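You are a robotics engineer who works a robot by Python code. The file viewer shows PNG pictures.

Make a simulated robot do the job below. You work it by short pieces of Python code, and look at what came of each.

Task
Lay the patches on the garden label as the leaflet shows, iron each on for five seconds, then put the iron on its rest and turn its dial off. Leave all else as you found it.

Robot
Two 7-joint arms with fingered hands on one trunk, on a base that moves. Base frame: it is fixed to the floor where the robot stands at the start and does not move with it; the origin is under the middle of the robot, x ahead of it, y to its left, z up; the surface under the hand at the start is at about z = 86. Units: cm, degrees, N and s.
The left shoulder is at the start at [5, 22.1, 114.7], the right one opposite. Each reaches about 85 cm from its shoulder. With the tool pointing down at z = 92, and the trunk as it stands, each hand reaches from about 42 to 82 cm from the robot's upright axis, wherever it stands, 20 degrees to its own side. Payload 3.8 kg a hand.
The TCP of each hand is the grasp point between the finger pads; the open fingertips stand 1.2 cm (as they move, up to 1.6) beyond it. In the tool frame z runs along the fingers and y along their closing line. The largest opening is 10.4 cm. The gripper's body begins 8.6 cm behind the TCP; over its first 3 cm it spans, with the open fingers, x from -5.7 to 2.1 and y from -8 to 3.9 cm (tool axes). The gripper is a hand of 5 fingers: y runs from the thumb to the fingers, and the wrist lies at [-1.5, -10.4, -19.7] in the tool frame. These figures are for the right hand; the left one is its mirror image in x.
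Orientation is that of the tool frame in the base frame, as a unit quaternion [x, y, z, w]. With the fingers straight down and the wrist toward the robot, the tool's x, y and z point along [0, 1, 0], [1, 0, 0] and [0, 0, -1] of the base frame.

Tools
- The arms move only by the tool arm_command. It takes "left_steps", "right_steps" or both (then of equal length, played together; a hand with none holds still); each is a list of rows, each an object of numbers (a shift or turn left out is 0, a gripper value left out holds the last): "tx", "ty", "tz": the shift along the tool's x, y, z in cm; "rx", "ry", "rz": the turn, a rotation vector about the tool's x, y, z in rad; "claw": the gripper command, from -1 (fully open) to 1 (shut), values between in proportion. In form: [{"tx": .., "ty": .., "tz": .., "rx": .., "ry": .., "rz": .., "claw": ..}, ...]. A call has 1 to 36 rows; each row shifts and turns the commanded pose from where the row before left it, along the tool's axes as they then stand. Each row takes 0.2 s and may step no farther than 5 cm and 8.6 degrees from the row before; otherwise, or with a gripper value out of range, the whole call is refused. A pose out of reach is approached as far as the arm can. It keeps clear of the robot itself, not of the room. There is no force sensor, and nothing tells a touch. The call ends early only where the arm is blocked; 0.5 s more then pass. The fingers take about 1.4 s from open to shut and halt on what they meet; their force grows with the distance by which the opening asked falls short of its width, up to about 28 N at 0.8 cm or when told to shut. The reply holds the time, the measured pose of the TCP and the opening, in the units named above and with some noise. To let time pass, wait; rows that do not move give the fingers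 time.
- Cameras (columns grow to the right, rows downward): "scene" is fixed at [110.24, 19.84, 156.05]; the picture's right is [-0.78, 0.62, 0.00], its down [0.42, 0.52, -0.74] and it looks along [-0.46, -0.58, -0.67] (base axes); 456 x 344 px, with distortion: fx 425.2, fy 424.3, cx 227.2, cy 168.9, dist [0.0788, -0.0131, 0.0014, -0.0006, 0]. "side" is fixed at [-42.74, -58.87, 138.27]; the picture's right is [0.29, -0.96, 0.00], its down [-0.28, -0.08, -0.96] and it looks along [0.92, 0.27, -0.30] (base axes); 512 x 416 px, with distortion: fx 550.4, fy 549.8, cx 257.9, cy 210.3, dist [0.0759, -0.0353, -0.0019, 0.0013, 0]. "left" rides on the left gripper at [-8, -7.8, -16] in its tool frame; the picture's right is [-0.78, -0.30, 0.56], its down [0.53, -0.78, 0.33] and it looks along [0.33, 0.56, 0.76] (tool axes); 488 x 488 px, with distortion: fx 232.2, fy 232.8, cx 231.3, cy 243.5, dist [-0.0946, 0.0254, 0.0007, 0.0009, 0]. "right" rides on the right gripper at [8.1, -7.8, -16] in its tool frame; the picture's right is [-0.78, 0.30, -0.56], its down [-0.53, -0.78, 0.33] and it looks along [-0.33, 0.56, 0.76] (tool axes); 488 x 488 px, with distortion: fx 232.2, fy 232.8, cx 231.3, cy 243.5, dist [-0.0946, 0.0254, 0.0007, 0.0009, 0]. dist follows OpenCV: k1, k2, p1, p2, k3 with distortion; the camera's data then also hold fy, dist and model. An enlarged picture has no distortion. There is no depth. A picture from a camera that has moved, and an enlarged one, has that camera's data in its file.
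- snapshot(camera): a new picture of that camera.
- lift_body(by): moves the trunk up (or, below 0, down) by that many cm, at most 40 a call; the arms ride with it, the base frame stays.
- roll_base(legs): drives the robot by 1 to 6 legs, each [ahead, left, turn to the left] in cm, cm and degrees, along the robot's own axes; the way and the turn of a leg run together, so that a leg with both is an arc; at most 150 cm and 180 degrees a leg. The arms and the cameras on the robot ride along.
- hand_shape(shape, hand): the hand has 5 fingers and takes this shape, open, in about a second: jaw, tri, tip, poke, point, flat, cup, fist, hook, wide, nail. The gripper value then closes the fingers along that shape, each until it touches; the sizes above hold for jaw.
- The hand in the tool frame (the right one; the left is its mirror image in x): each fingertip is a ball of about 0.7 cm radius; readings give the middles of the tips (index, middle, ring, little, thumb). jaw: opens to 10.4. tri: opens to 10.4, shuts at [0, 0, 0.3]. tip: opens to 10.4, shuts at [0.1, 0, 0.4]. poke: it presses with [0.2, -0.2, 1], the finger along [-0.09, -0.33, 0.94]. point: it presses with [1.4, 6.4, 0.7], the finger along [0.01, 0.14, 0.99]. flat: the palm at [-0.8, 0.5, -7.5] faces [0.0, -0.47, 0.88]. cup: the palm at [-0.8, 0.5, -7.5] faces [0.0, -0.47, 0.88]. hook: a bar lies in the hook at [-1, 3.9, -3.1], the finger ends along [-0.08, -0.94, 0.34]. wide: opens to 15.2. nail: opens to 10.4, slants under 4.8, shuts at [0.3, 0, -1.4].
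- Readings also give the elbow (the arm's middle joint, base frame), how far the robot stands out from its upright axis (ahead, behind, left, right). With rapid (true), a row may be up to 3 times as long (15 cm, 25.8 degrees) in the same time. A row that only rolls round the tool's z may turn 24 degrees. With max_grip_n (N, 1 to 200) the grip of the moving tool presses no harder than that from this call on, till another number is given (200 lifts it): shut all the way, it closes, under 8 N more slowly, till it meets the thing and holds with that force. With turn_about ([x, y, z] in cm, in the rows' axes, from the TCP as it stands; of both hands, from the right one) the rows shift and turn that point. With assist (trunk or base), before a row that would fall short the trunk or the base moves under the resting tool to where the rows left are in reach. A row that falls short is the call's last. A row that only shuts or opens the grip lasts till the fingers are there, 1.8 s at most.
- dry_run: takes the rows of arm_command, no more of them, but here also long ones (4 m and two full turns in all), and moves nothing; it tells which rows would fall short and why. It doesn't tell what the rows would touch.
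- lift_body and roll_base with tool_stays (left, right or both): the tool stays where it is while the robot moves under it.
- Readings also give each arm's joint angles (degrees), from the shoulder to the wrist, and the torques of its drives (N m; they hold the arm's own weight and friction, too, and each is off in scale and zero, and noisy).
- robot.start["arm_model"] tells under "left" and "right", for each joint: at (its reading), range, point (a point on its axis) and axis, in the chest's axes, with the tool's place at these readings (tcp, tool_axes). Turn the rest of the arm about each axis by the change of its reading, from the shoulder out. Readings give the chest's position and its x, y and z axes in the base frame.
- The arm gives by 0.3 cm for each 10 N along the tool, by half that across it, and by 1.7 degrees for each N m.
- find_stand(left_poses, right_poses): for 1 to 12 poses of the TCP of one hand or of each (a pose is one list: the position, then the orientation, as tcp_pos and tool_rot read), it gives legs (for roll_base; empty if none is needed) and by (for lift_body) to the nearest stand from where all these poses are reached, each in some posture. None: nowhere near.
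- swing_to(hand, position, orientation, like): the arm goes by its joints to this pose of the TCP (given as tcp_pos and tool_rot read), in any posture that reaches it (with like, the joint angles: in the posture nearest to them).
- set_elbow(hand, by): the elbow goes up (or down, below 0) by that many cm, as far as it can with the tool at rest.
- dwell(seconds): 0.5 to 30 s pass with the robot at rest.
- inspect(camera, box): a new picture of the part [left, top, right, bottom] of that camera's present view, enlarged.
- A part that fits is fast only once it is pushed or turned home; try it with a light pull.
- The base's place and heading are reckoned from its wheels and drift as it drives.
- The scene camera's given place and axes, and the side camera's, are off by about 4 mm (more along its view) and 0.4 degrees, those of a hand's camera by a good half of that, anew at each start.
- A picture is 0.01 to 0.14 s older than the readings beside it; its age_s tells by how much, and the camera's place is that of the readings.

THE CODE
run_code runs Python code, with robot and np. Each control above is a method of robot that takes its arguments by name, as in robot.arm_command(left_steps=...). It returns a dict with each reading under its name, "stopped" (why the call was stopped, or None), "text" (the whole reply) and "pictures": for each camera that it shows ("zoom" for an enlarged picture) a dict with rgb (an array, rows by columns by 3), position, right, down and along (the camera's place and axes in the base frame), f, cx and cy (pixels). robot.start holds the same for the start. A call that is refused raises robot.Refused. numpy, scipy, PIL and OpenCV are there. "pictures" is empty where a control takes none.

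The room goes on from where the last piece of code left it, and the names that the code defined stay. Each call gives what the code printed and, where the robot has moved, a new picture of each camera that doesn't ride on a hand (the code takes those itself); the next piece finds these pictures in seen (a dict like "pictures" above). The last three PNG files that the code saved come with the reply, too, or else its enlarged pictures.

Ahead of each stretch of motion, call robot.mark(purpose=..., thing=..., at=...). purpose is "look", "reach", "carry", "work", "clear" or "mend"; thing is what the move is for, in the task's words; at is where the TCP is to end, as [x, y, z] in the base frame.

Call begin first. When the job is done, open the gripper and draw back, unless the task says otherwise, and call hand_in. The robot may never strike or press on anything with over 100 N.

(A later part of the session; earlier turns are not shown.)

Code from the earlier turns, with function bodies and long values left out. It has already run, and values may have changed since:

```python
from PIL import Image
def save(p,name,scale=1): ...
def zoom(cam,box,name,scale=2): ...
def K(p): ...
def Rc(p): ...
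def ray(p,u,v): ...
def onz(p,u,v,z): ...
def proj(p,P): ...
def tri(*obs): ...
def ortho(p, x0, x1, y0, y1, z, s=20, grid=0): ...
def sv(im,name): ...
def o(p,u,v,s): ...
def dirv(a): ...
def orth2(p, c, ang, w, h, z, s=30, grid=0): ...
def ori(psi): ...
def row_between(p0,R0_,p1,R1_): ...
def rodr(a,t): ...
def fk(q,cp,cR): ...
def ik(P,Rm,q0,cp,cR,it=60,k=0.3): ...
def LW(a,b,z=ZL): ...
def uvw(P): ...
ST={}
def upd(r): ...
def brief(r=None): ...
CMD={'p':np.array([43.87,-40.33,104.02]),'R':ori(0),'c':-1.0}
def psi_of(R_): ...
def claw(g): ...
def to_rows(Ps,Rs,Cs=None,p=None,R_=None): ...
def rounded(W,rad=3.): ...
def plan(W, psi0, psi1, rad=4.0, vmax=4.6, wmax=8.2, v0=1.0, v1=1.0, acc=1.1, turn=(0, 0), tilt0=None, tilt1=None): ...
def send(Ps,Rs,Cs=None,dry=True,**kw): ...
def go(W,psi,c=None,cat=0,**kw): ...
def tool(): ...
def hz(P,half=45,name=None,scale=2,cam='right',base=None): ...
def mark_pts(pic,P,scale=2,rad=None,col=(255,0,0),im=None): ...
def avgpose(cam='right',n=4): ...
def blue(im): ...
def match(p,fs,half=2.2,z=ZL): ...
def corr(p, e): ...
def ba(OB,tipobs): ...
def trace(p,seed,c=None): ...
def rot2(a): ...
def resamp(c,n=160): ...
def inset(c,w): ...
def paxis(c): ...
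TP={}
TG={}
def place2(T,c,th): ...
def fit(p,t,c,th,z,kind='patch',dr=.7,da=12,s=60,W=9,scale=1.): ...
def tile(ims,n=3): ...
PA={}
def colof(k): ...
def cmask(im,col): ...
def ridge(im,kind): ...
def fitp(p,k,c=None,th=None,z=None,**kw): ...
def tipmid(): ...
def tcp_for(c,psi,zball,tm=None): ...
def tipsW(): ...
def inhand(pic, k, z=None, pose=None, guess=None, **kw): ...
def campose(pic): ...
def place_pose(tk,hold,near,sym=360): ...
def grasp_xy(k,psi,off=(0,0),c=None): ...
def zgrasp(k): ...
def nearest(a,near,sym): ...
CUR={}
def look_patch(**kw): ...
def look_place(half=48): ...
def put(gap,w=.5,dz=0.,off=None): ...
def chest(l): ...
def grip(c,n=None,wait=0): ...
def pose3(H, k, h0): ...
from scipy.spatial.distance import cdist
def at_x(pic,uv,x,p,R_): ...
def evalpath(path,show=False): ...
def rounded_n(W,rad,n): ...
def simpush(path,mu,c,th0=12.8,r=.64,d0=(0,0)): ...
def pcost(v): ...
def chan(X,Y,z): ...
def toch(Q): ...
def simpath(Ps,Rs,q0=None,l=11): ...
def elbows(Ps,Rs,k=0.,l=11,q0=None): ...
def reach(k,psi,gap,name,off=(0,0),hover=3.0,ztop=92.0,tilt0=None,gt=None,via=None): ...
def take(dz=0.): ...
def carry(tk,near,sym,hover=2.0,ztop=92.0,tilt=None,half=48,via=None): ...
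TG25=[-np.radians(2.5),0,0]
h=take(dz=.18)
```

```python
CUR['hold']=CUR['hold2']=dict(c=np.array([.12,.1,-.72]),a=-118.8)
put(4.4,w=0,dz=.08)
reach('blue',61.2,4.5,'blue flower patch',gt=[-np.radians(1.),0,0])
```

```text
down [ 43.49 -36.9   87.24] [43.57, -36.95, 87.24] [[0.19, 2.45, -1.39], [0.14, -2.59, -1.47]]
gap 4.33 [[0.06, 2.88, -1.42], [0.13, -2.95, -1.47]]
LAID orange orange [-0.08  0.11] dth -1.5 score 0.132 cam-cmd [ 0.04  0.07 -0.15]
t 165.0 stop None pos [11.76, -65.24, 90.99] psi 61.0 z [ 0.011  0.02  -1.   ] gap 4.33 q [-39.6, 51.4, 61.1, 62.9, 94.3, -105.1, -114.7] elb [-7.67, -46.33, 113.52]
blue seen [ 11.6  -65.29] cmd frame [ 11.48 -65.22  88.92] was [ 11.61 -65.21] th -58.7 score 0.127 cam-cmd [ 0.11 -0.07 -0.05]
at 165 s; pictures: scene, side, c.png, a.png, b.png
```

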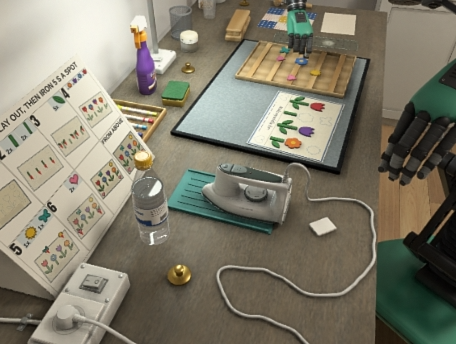

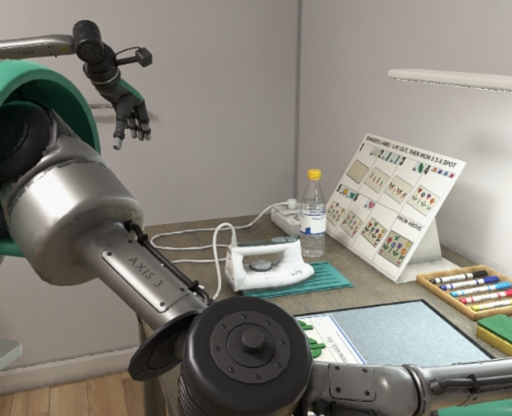

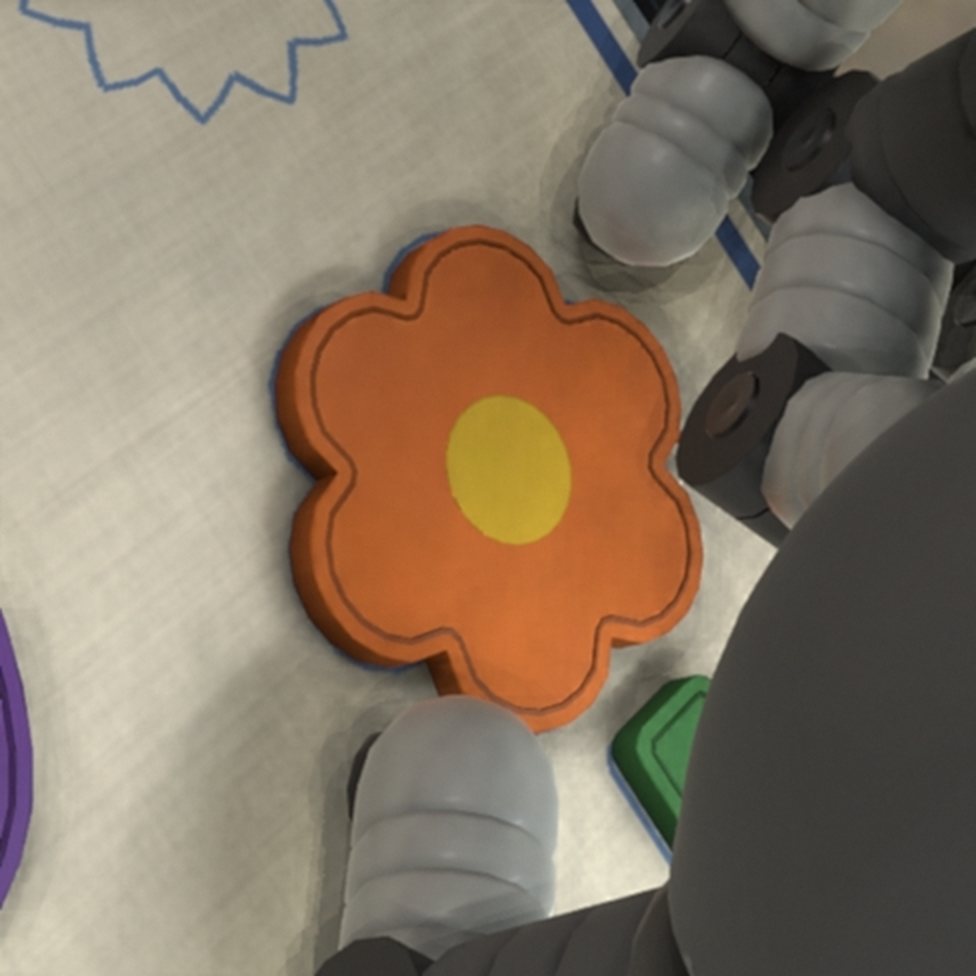

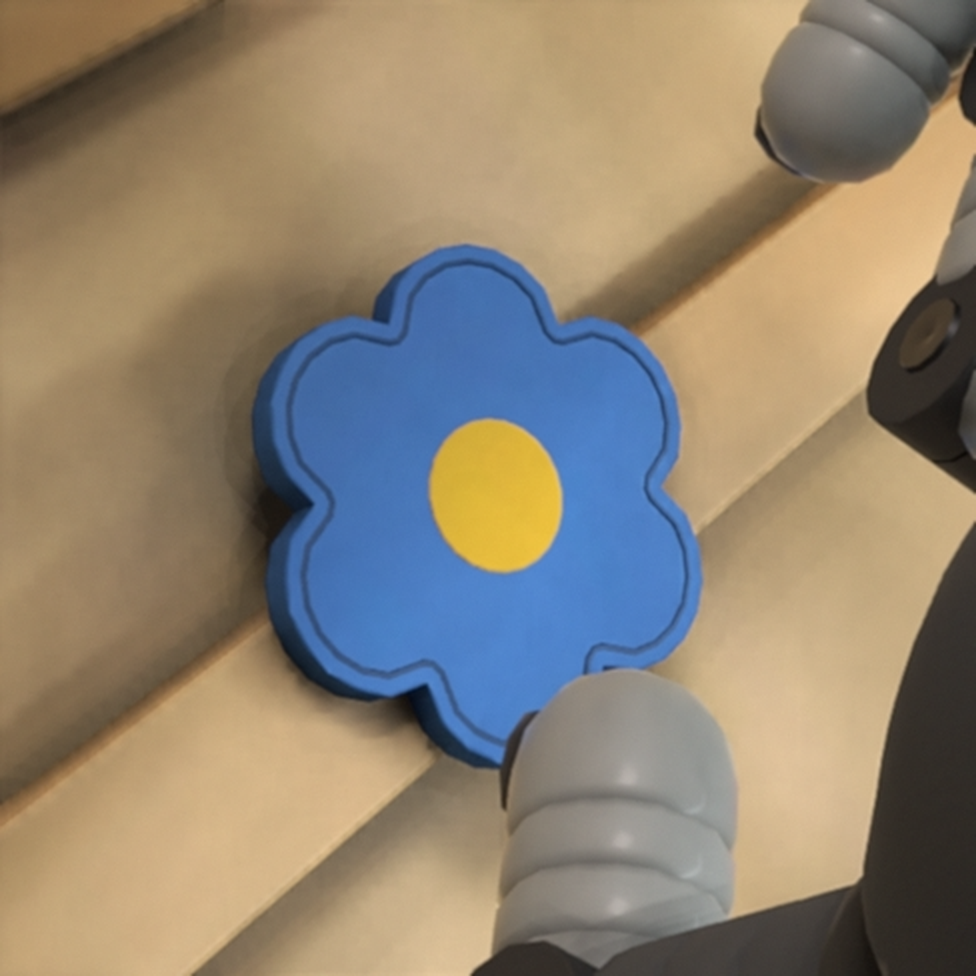

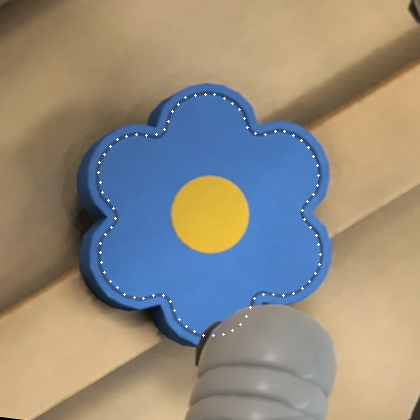

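```python
h=take(dz=.1)
assert 2.8<ST['right_finger_gap']<3.9 and h['sc']>.05
Image.open('a.png').save('c.png')
carry('blue',59,60,half=55,tilt=[-np.radians(1.5),0,0])
```

```text
down [11.72, -65.33, 88.1] [[0.06, 2.88, -1.42], [0.13, -2.95, -1.47]]
gap 3.46 [[0.23, 2.42, -1.33], [0.25, -2.62, -1.56]]
in hand [ 0.16  0.08 -0.8 ] a -119.3 score 0.110 expected [ 0.08  0.   -0.8 ] -120.0
t 170.4 stop None pos [32.66, -43.23, 88.84] psi 58.9 z [ 0.014  0.019 -1.   ] gap 3.46 q [-24.6, 48.7, 29.1, 100.4, 89.9, -78.9, -72.1] elb [-3.79, -44.82, 108.76]
[[0.23, 2.42, -1.33], [0.25, -2.62, -1.56]]
in hand [ 0.26  0.   -0.8 ] a -119.0 score 0.073 | at grasp [ 0.16  0.08 -0.8 ] -119.3
outline [0.01 0.16] dth 0.1 score 0.069 cam-cmd [ 0.11  0.06 -0.04] -> off [-0.1  0.1]
at 170 s; pictures: scene, side, c.png, a.png, b.png
```

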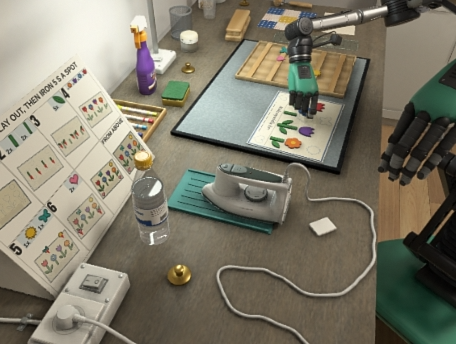

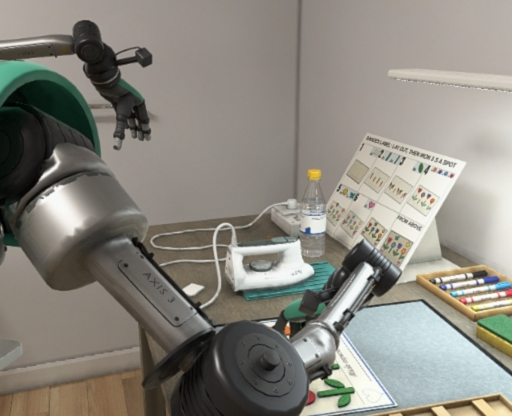

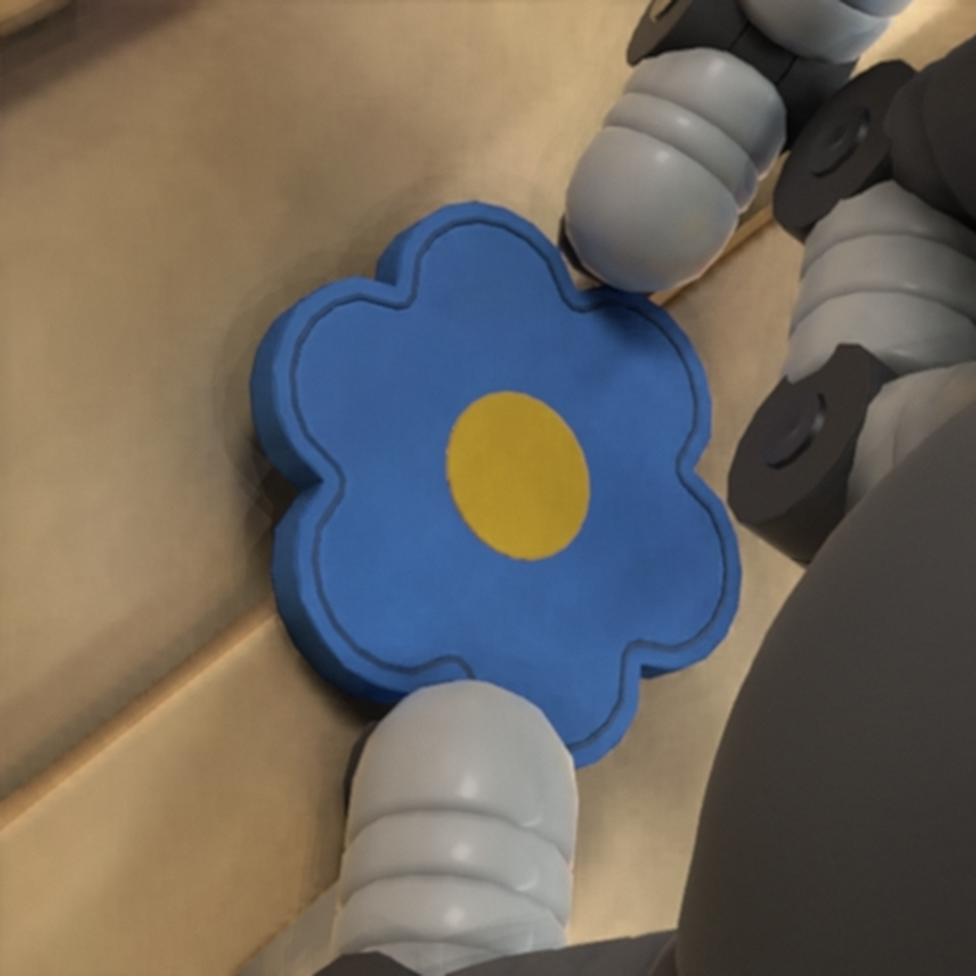

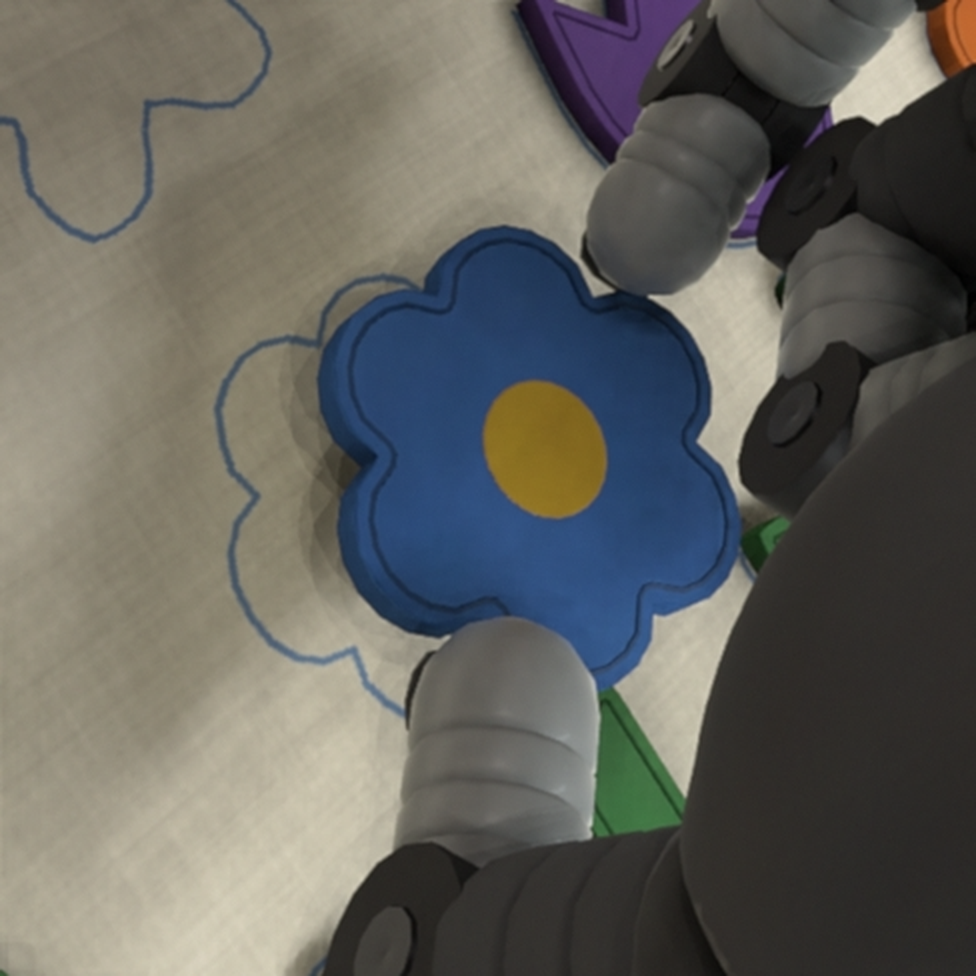

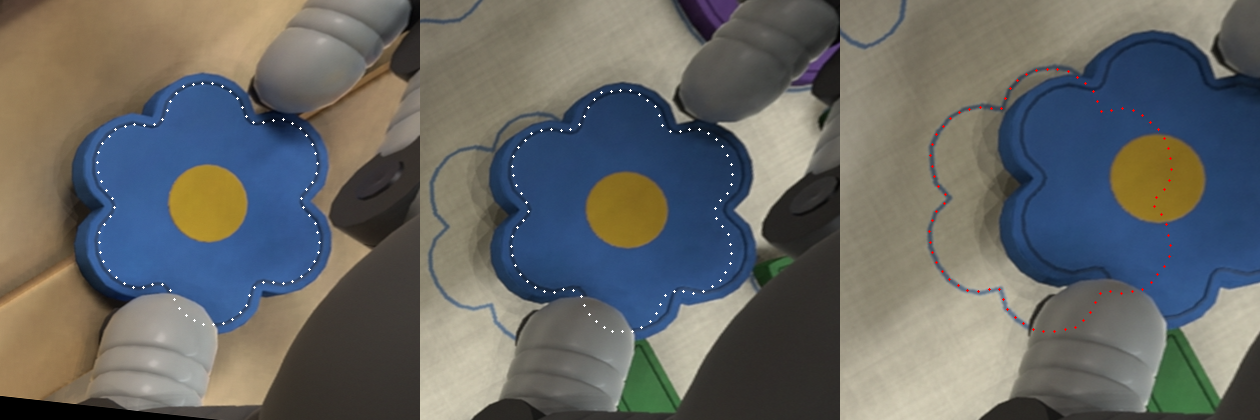

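```python
put(4.3,w=.3,dz=.22,off=[-.08,.08])
reach('sun',16.25,4.0,'sun patch',tilt0=[-np.radians(1.5),0,0],gt=[-np.radians(1.),0,0])
```

```text
down [ 32.4  -43.08  87.3 ] [32.43, -43.18, 87.19] [[0.23, 2.42, -1.33], [0.25, -2.62, -1.56]]
gap 4.2 [[0.1, 2.92, -1.29], [0.21, -2.96, -1.5]]
LAID blue blue [0.03 0.03] dth -1.0 score 0.122 cam-cmd [ 0.04 -0.07 -0.06]
t 175.0 stop None pos [13.63, -57.36, 90.73] psi 16.3 z [ 0.017  0.002 -1.   ] gap 4.13 q [-45.7, 22.5, 68.8, 104.2, 86.6, -80.3, -65.4] elb [-16.44, -35.62, 108.27]
sun seen [ 13.53 -57.37] cmd frame [ 13.63 -57.24  88.89] was [ 13.6  -57.26] th -58.1 score 0.141 cam-cmd [-0.11 -0.12 -0.02]
at 175 s; pictures: scene, side, c.png, a.png, b.png
```

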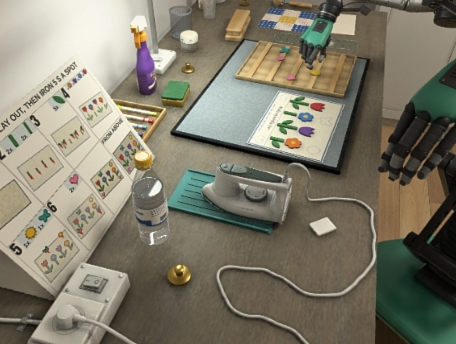

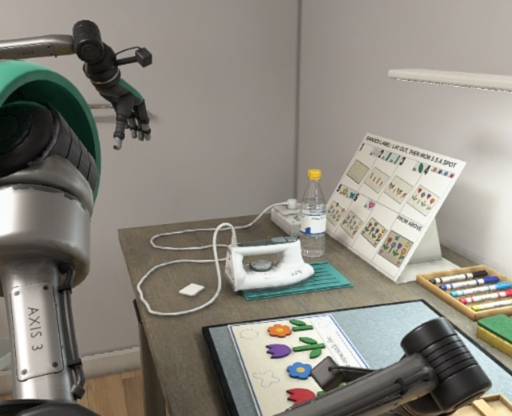

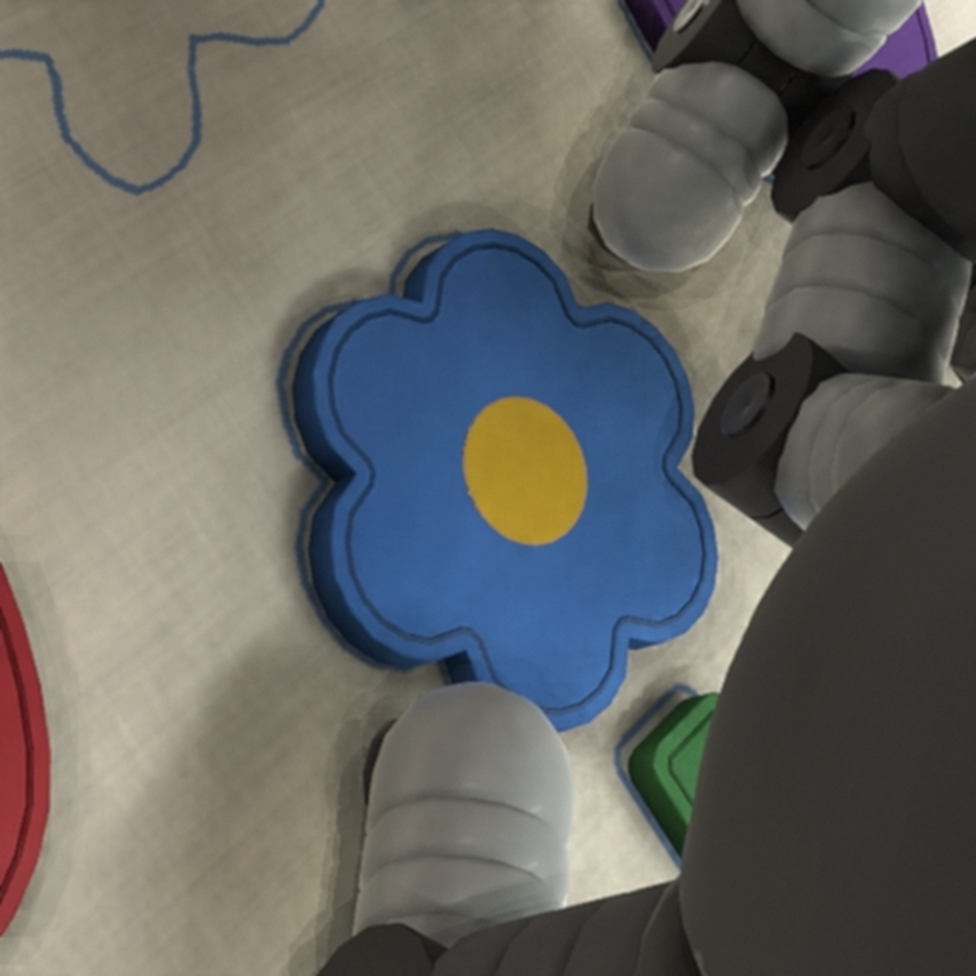

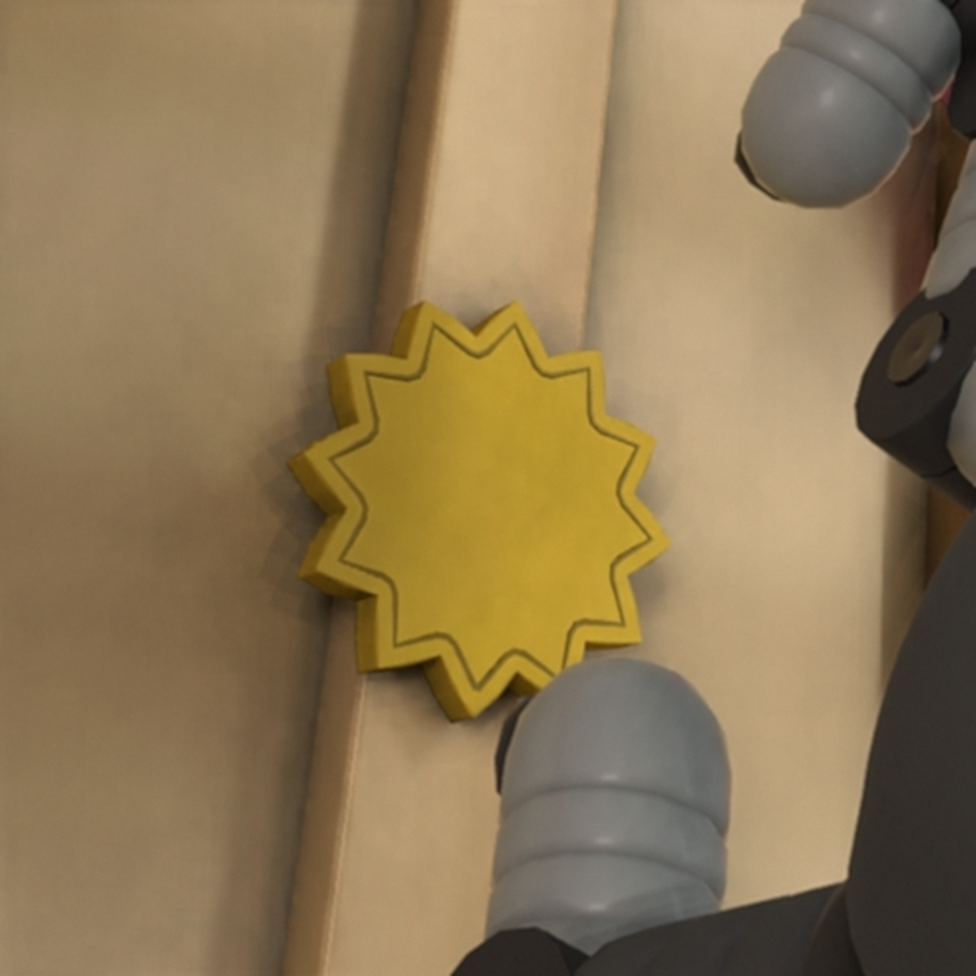

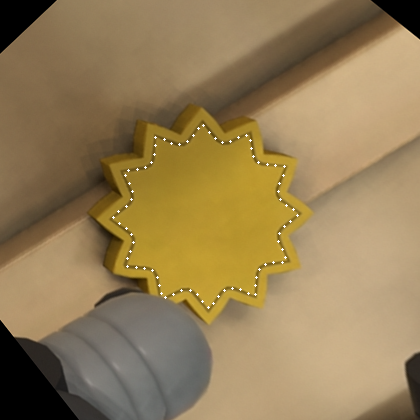

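```python
TM=np.array([0.13,0.0,0.])
h=take(dz=.05)
assert 2.3<ST['right_finger_gap']<3.5 and h['sc']>.05
Image.open('a.png').save('c.png')
carry('sun',14,30,half=55)
```

```text
down [13.71, -57.58, 87.91] [[0.14, 2.83, -1.36], [0.1, -2.74, -1.49]]
gap 2.99 [[0.25, 2.13, -1.41], [0.18, -2.34, -1.56]]
in hand [ 0.25  0.08 -0.85] a -74.8 score 0.133 expected [ 0.13  0.   -0.85] -75.0
t 180.8 stop None pos [41.04, -32.08, 88.8] psi 13.9 z [-0.001 -0.002 -1.   ] gap 2.85 q [-12.1, 35.0, 10.0, 118.5, 40.9, -67.6, -5.4] elb [-0.92, -39.19, 102.88]
[[0.15, 2.16, -1.26], [0.19, -2.32, -1.47]]
in hand [ 0.39 -0.01 -0.85] a -71.1 score 0.095 | at grasp [ 0.25  0.08 -0.85] -74.8
outline [-0.23  0.01] dth -0.2 score 0.080 cam-cmd [-0.12  0.01 -0.14] -> off [-0.11 -0.  ]
at 181 s; pictures: scene, side, c.png, a.png, b.png
```

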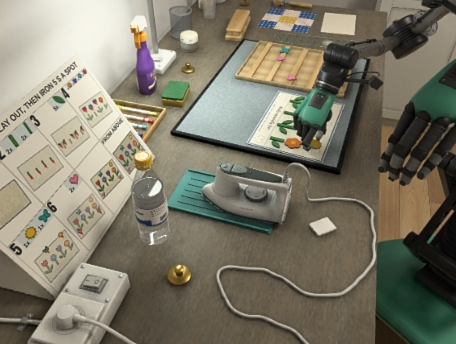

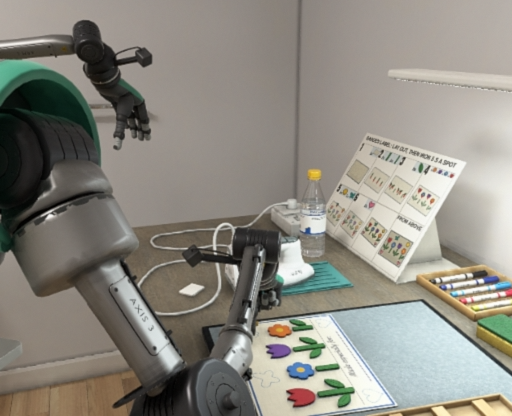

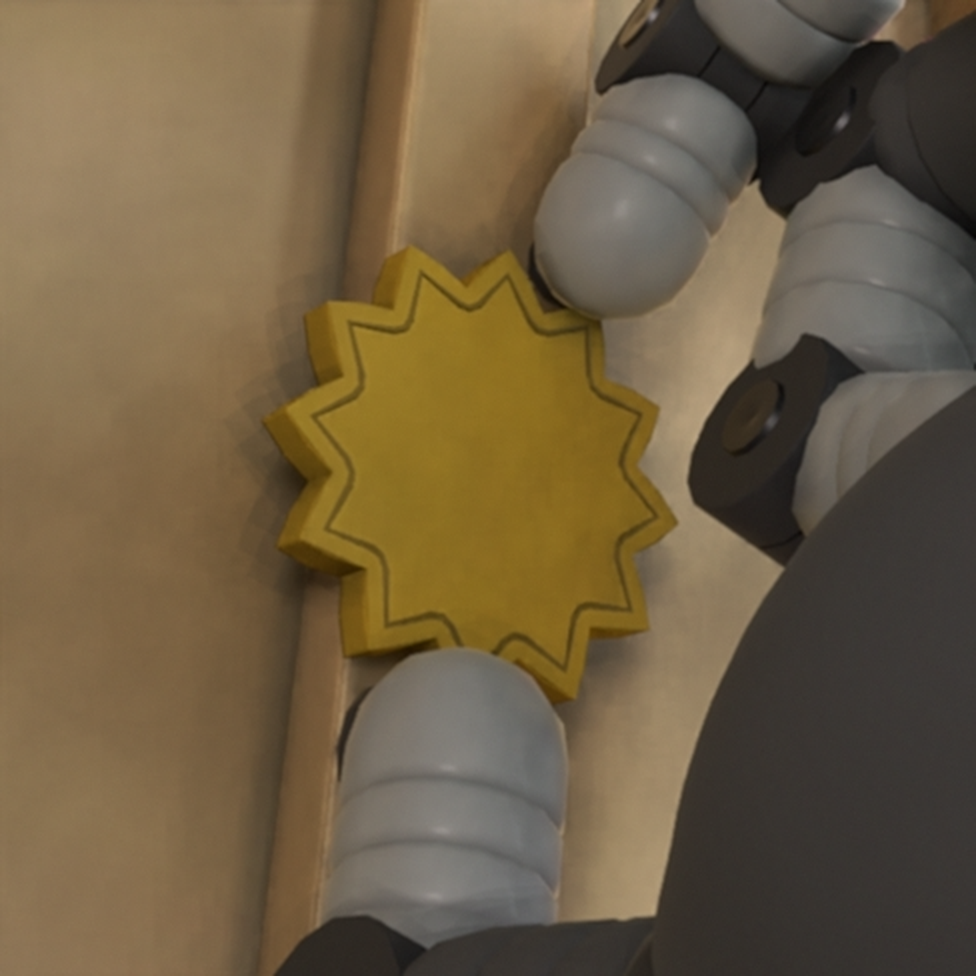

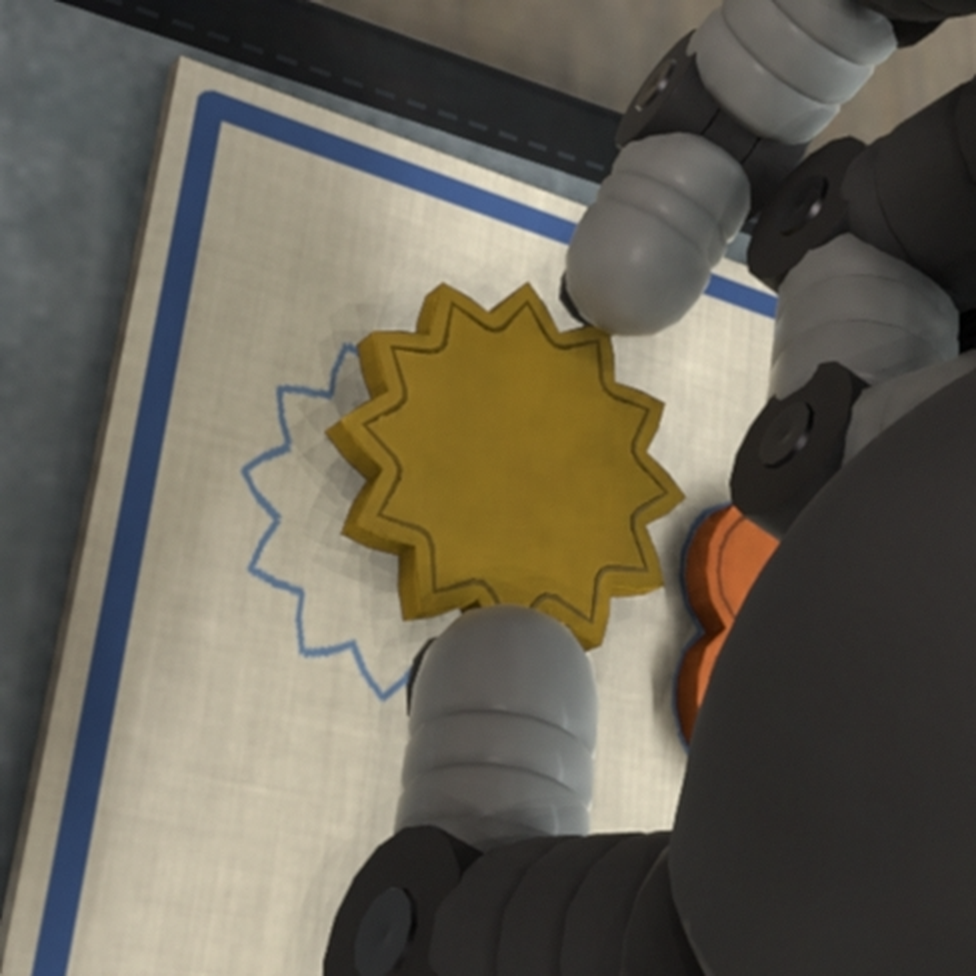

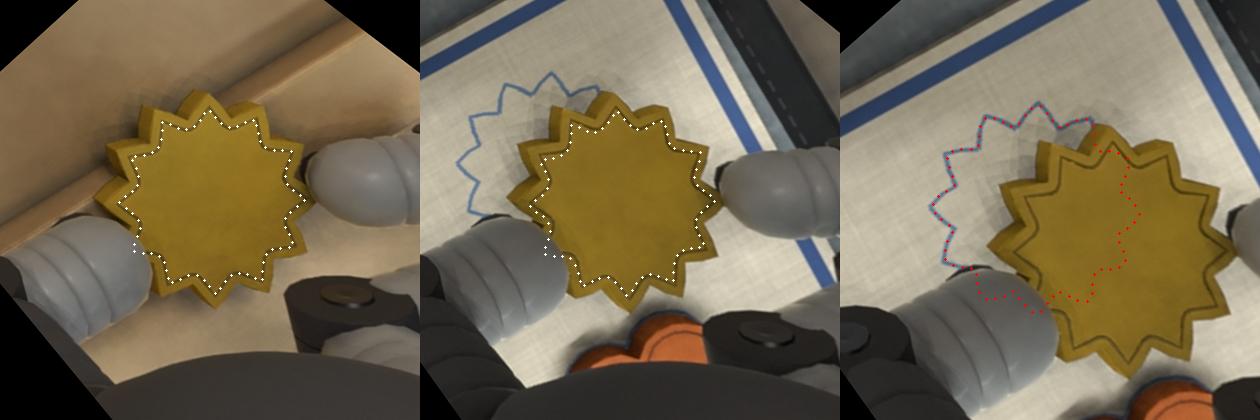

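```python
put(3.9,w=.25,dz=.08,off=[-.1,0])
# the butterfly's own up, from its mirror line
T=TP['fly']; best=min((cdist(((T@rot2(-a).T)*[-1,1]),T@rot2(-a).T).min(1).mean(),a) for a in np.arange(5,30,.5)); FR=best[1]; print('fly turn',best)
U=T@rot2(-FR).T; print(U.min(0),U.max(0))
PA['fly']['th']=-58.7-FR
q=np.array(ST['right_joint angles']); p=CMD['p']; psi0=CMD['psi']
seq=[(np.r_[PA['fly']['c'],88],-58.7,None),(np.r_[TG['fly']['c'],87],119.2+FR,(26,-58)),(np.r_[PA['hA']['c'],88],76.3,None),(np.r_[TG['h1']['c'],87],-105.8,None),(np.r_[PA['hB']['c'],88],-103.7,None),(np.r_[TG['h2']['c'],87],74.2,None)]
for P,psi,via in seq:
    Ps,Rs=plan([p,np.r_[p[:2],92]]+([np.r_[via,92]] if via else [])+[np.r_[P[:2],92],P],psi0,psi,rad=8,turn=(2,2)); print(psi,len(Ps),end=' ')
    q=simpath(Ps,Rs,q); p=P; psi0=psi
```

```text
down [ 41.06 -32.12  87.11] [41.15, -32.06, 87.23] [[0.15, 2.13, -1.37], [0.19, -2.32, -1.47]]
gap 3.86 [[0.24, 2.58, -1.36], [0.25, -2.79, -1.56]]
LAID sun sun [-0.08  0.  ] dth 0.4 score 0.146 cam-cmd [ 0.   -0.02 -0.07]
fly turn (np.float64(0.02281937364216637), np.float64(14.5))
[-2.02656729 -1.61970407] [2.01371588 1.54945226]
-58.7 16 max err 0.00 min margin 16 min elbow z 102 [-20.  22.  76.  91.  35. -68. -10.]
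133.7 26 max err 0.00 min margin 20 min elbow z 102 [  13.   74.  -30.   95.  103.  -93. -124.]
76.3 10 max err 0.00 min margin 15 min elbow z 119 [  58.   98.  -98.   68.  149.  -74. -131.]
-105.8 25 max err 0.00 min margin 18 min elbow z 125 [ 58.  91. -89. 109.  49. -83. 137.]
-103.7 9 max err 0.00 min margin 30 min elbow z 125 [ 50. 112. -96.  99.  52. -51. 120.]
74.2 25 max err 14.67 min margin 0 min elbow z 130 [-66. 137.   7.  54.  21.  62.  54.]
at 183 s; pictures: scene, side, c.png
```

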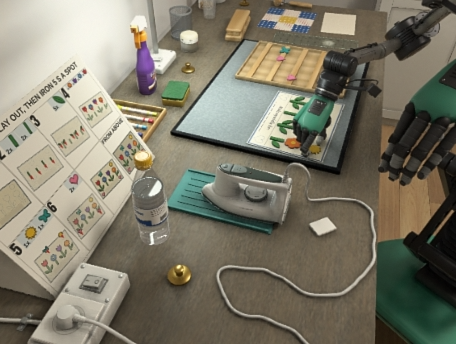

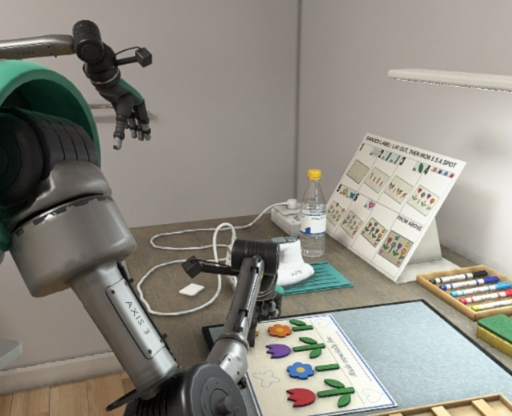

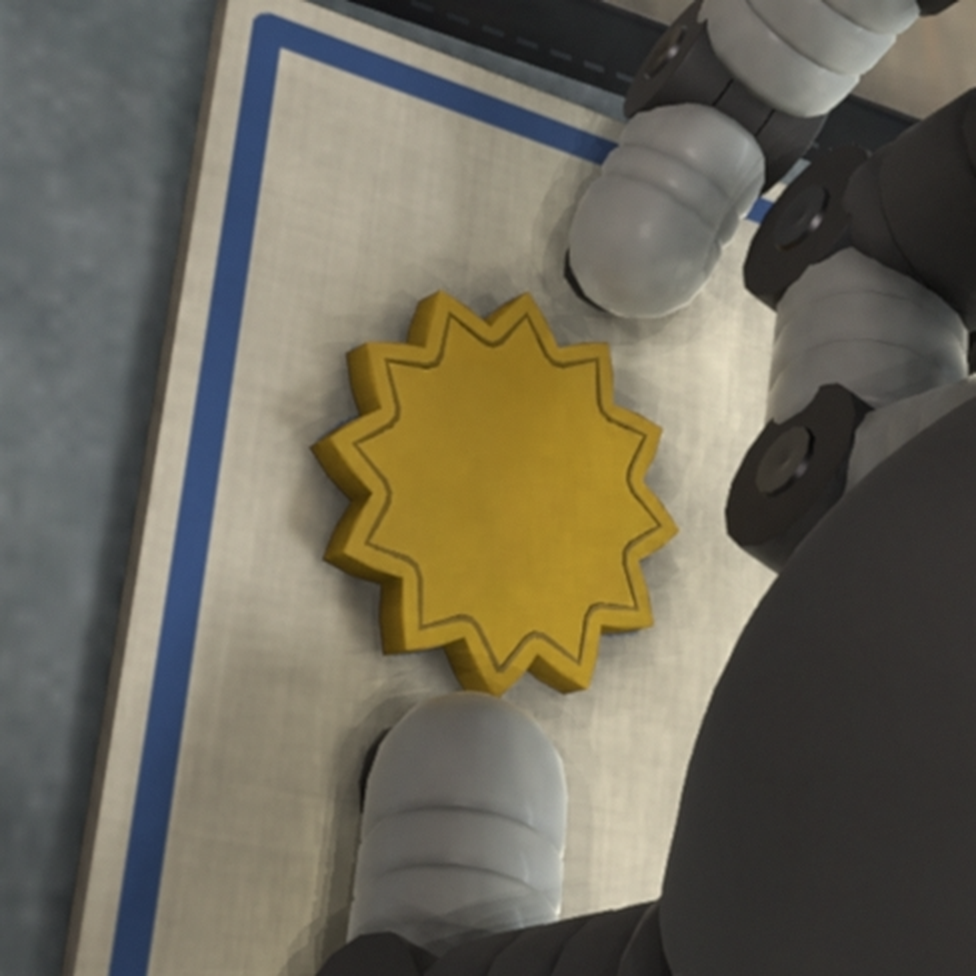

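```python
def dryseq(seq,per=6):
    p=CMD['p']; psi0=CMD['psi']; AP=[];AR=[]
    for P,psi,via in seq:
        Ps,Rs=plan([p,np.r_[p[:2],92]]+([np.r_[via,92]] if via else [])+[np.r_[P[:2],92],P],psi0,psi,rad=8,turn=(2,2))
        n=max(3,min(per,len(Ps)//3)); idx=np.linspace(0,len(Ps)-1,n+1).round().astype(int)[1:]
        AP+=[Ps[i] for i in idx]; AR+=[Rs[i] for i in idx]; p=P; psi0=psi
    print(len(AP),robot.dry_run(right_steps=to_rows(AP,AR))['text'][:420])
dryseq(seq[:4],8)
dryseq([(np.r_[PA['fly']['c'],88],-148.7,(28,-58)),(np.r_[TG['fly']['c'],87],29.2+FR,(28,-58)),seq[2],seq[3]],8)
```

```text
24 every row is in reach
right fingertips at the last pose, as now bent (base frame): [[29.3, -57.0, 88.4], [29.0, -53.9, 92.7], [27.5, -53.2, 93.4], [26.4, -52.9, 93.9], [30.7, -51.8, 88.5]]
26 every row is in reach
right fingertips at the last pose, as now bent (base frame): [[29.3, -57.0, 88.4], [29.0, -53.9, 92.7], [27.6, -53.2, 93.4], [26.4, -52.9, 93.9], [30.8, -51.8, 88.5]]
at 183 s; pictures: scene, side
```

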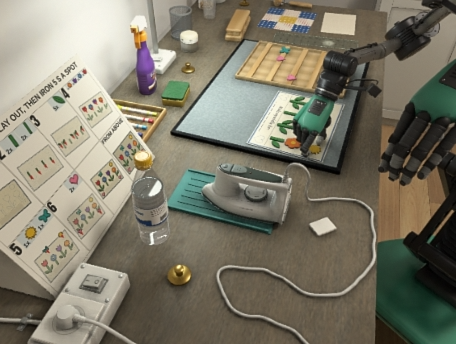

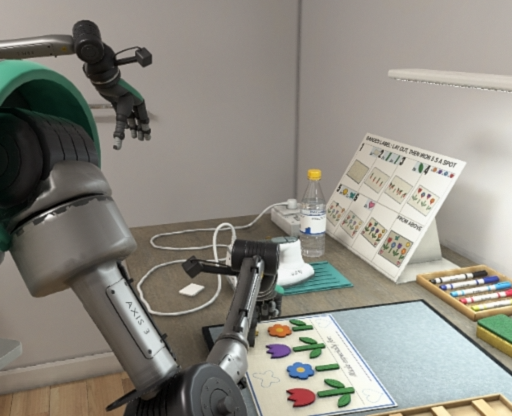

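```python
TM=np.array([0.15,0.0,0.])
reach('fly',-58.7,3.75,'butterfly patch',gt=[-np.radians(1.),0,0])
```

```text
t 186.3 stop None pos [10.41, -74.58, 90.86] psi -58.8 z [ 0.01  -0.014 -1.   ] gap 3.77 q [-34.6, 25.9, 72.9, 93.8, 43.2, -63.8, 1.0] elb [-12.36, -37.57, 105.92]
fly seen [ 10.14 -74.41] cmd frame [ 10.   -74.43  88.98] was [ 10.37 -74.32] th -73.7 score 0.122 cam-cmd [ 0.14  0.02 -0.11]
at 186 s; pictures: scene, side, a.png, b.png
```

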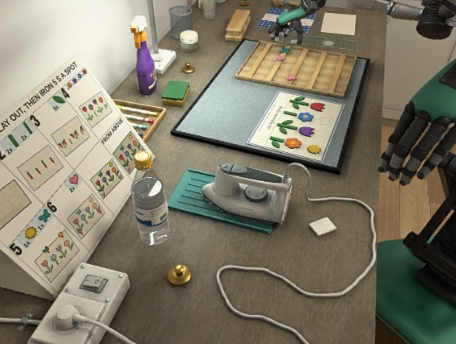

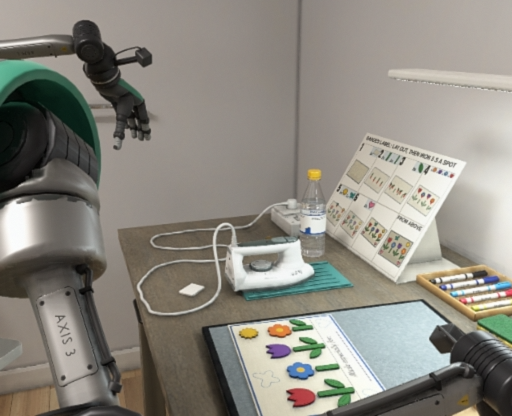

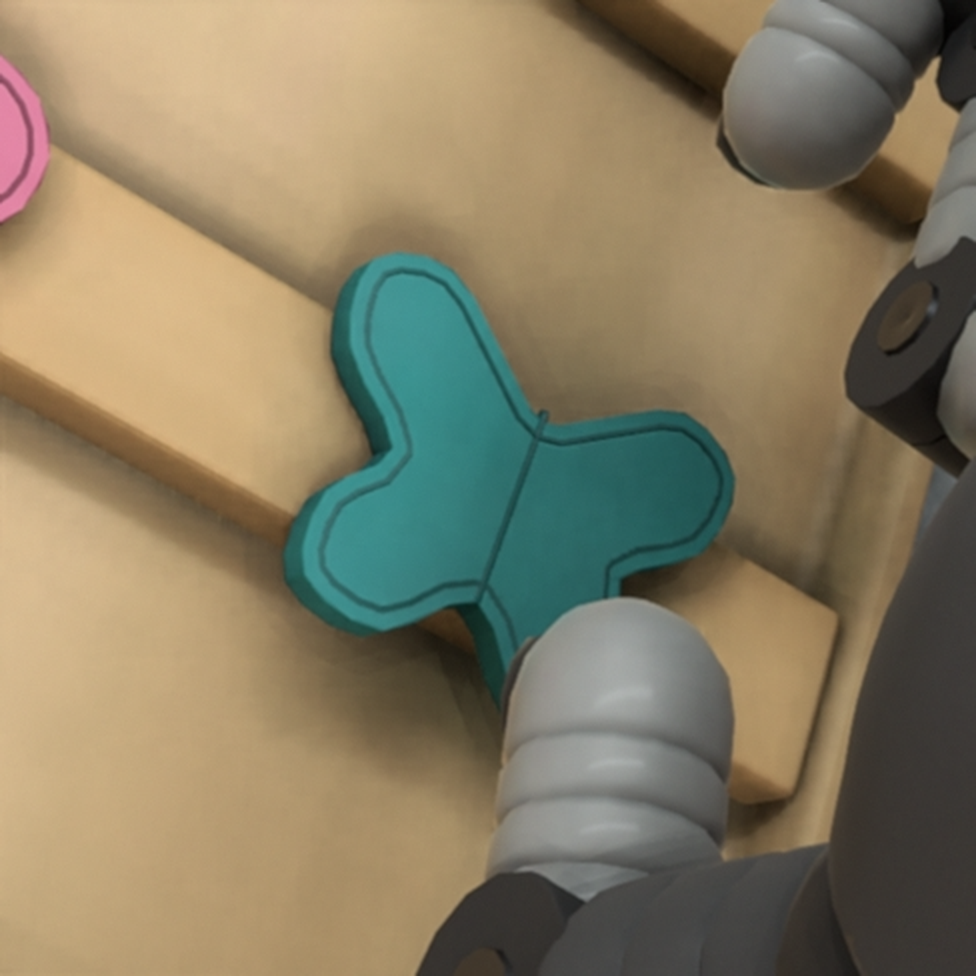

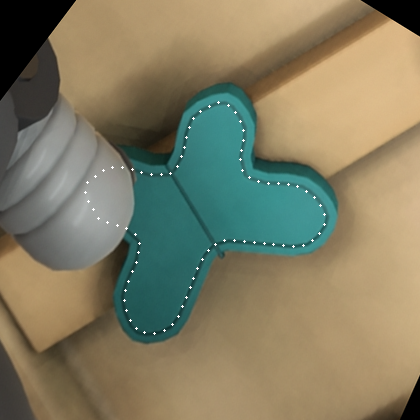

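```python
h=take(dz=.12)
```

```text
down [10.03, -74.66, 88.01] [[0.24, 2.58, -1.36], [0.19, -2.56, -1.51]]
gap 2.59 [[0.31, 2.0, -1.27], [0.22, -2.12, -1.43]]
in hand [ 0.1   0.07 -0.78] a -14.0 score 0.125 expected [ 0.15  0.   -0.78] -14.5
at 189 s; pictures: scene, side, a.png, b.png
```

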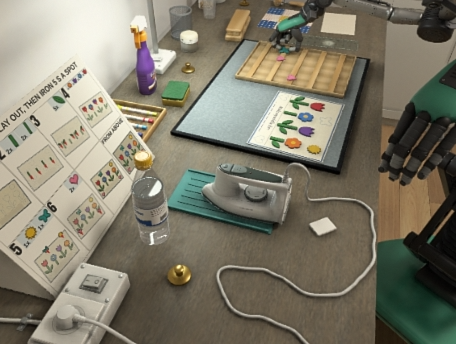

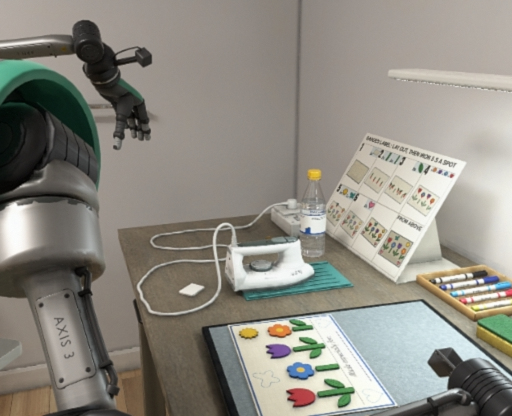

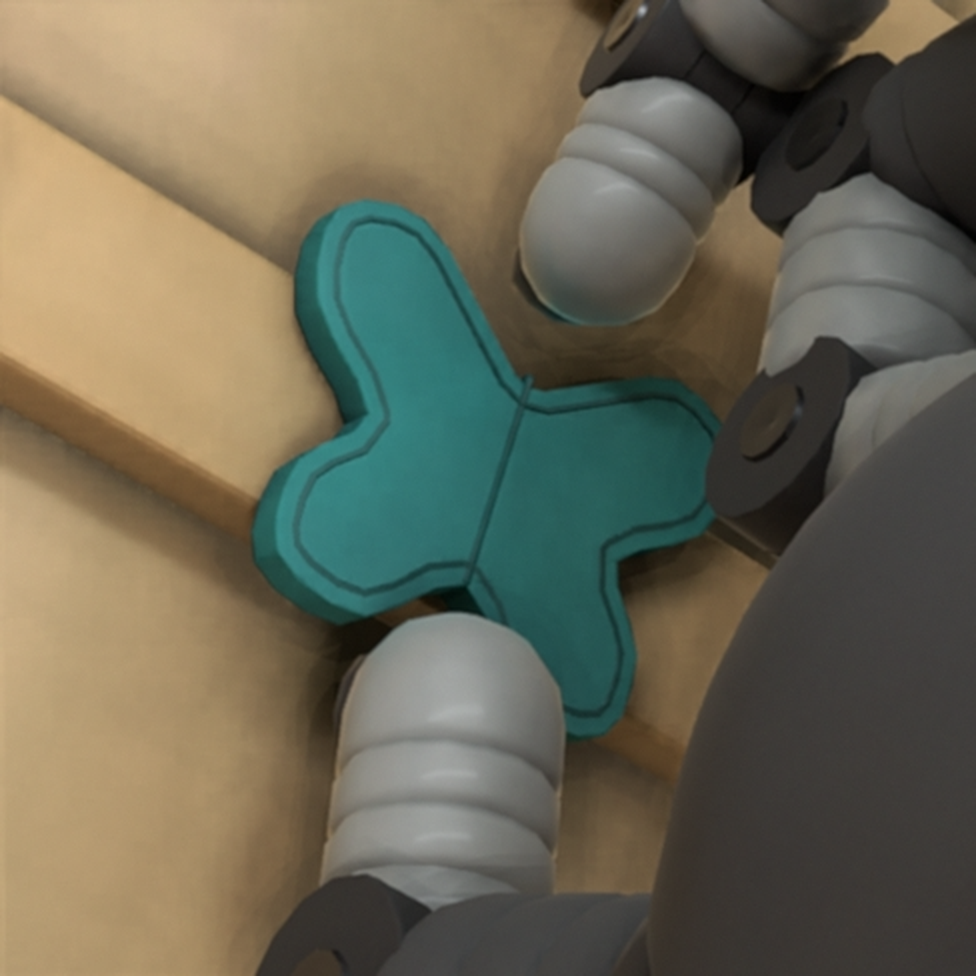

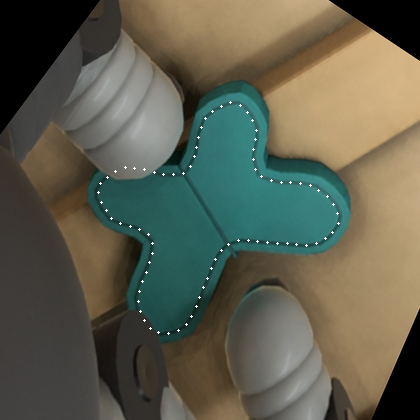

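```python
carry('fly',134,360,half=55,via=(26,-58),tilt=[np.radians(1.),0,0])
```

```text
t 194.9 stop None pos [29.41, -38.36, 88.93] psi 133.2 z [ 0.013 -0.012 -1.   ] gap 2.53 q [2.4, 66.0, -11.1, 97.5, 95.4, -102.1, -120.3] elb [5.18, -48.58, 114.03]
[[0.31, 2.0, -1.27], [0.22, -2.12, -1.43]]
in hand [ 0.25  0.   -0.78] a -13.5 score 0.077 | at grasp [ 0.1   0.07 -0.78] -14.0
outline [-0.23  0.21] dth 0.2 score 0.063 cam-cmd [ 0.03 -0.03 -0.1 ] -> off [-0.27  0.24]
at 195 s; pictures: scene, side, a.png, b.png
```

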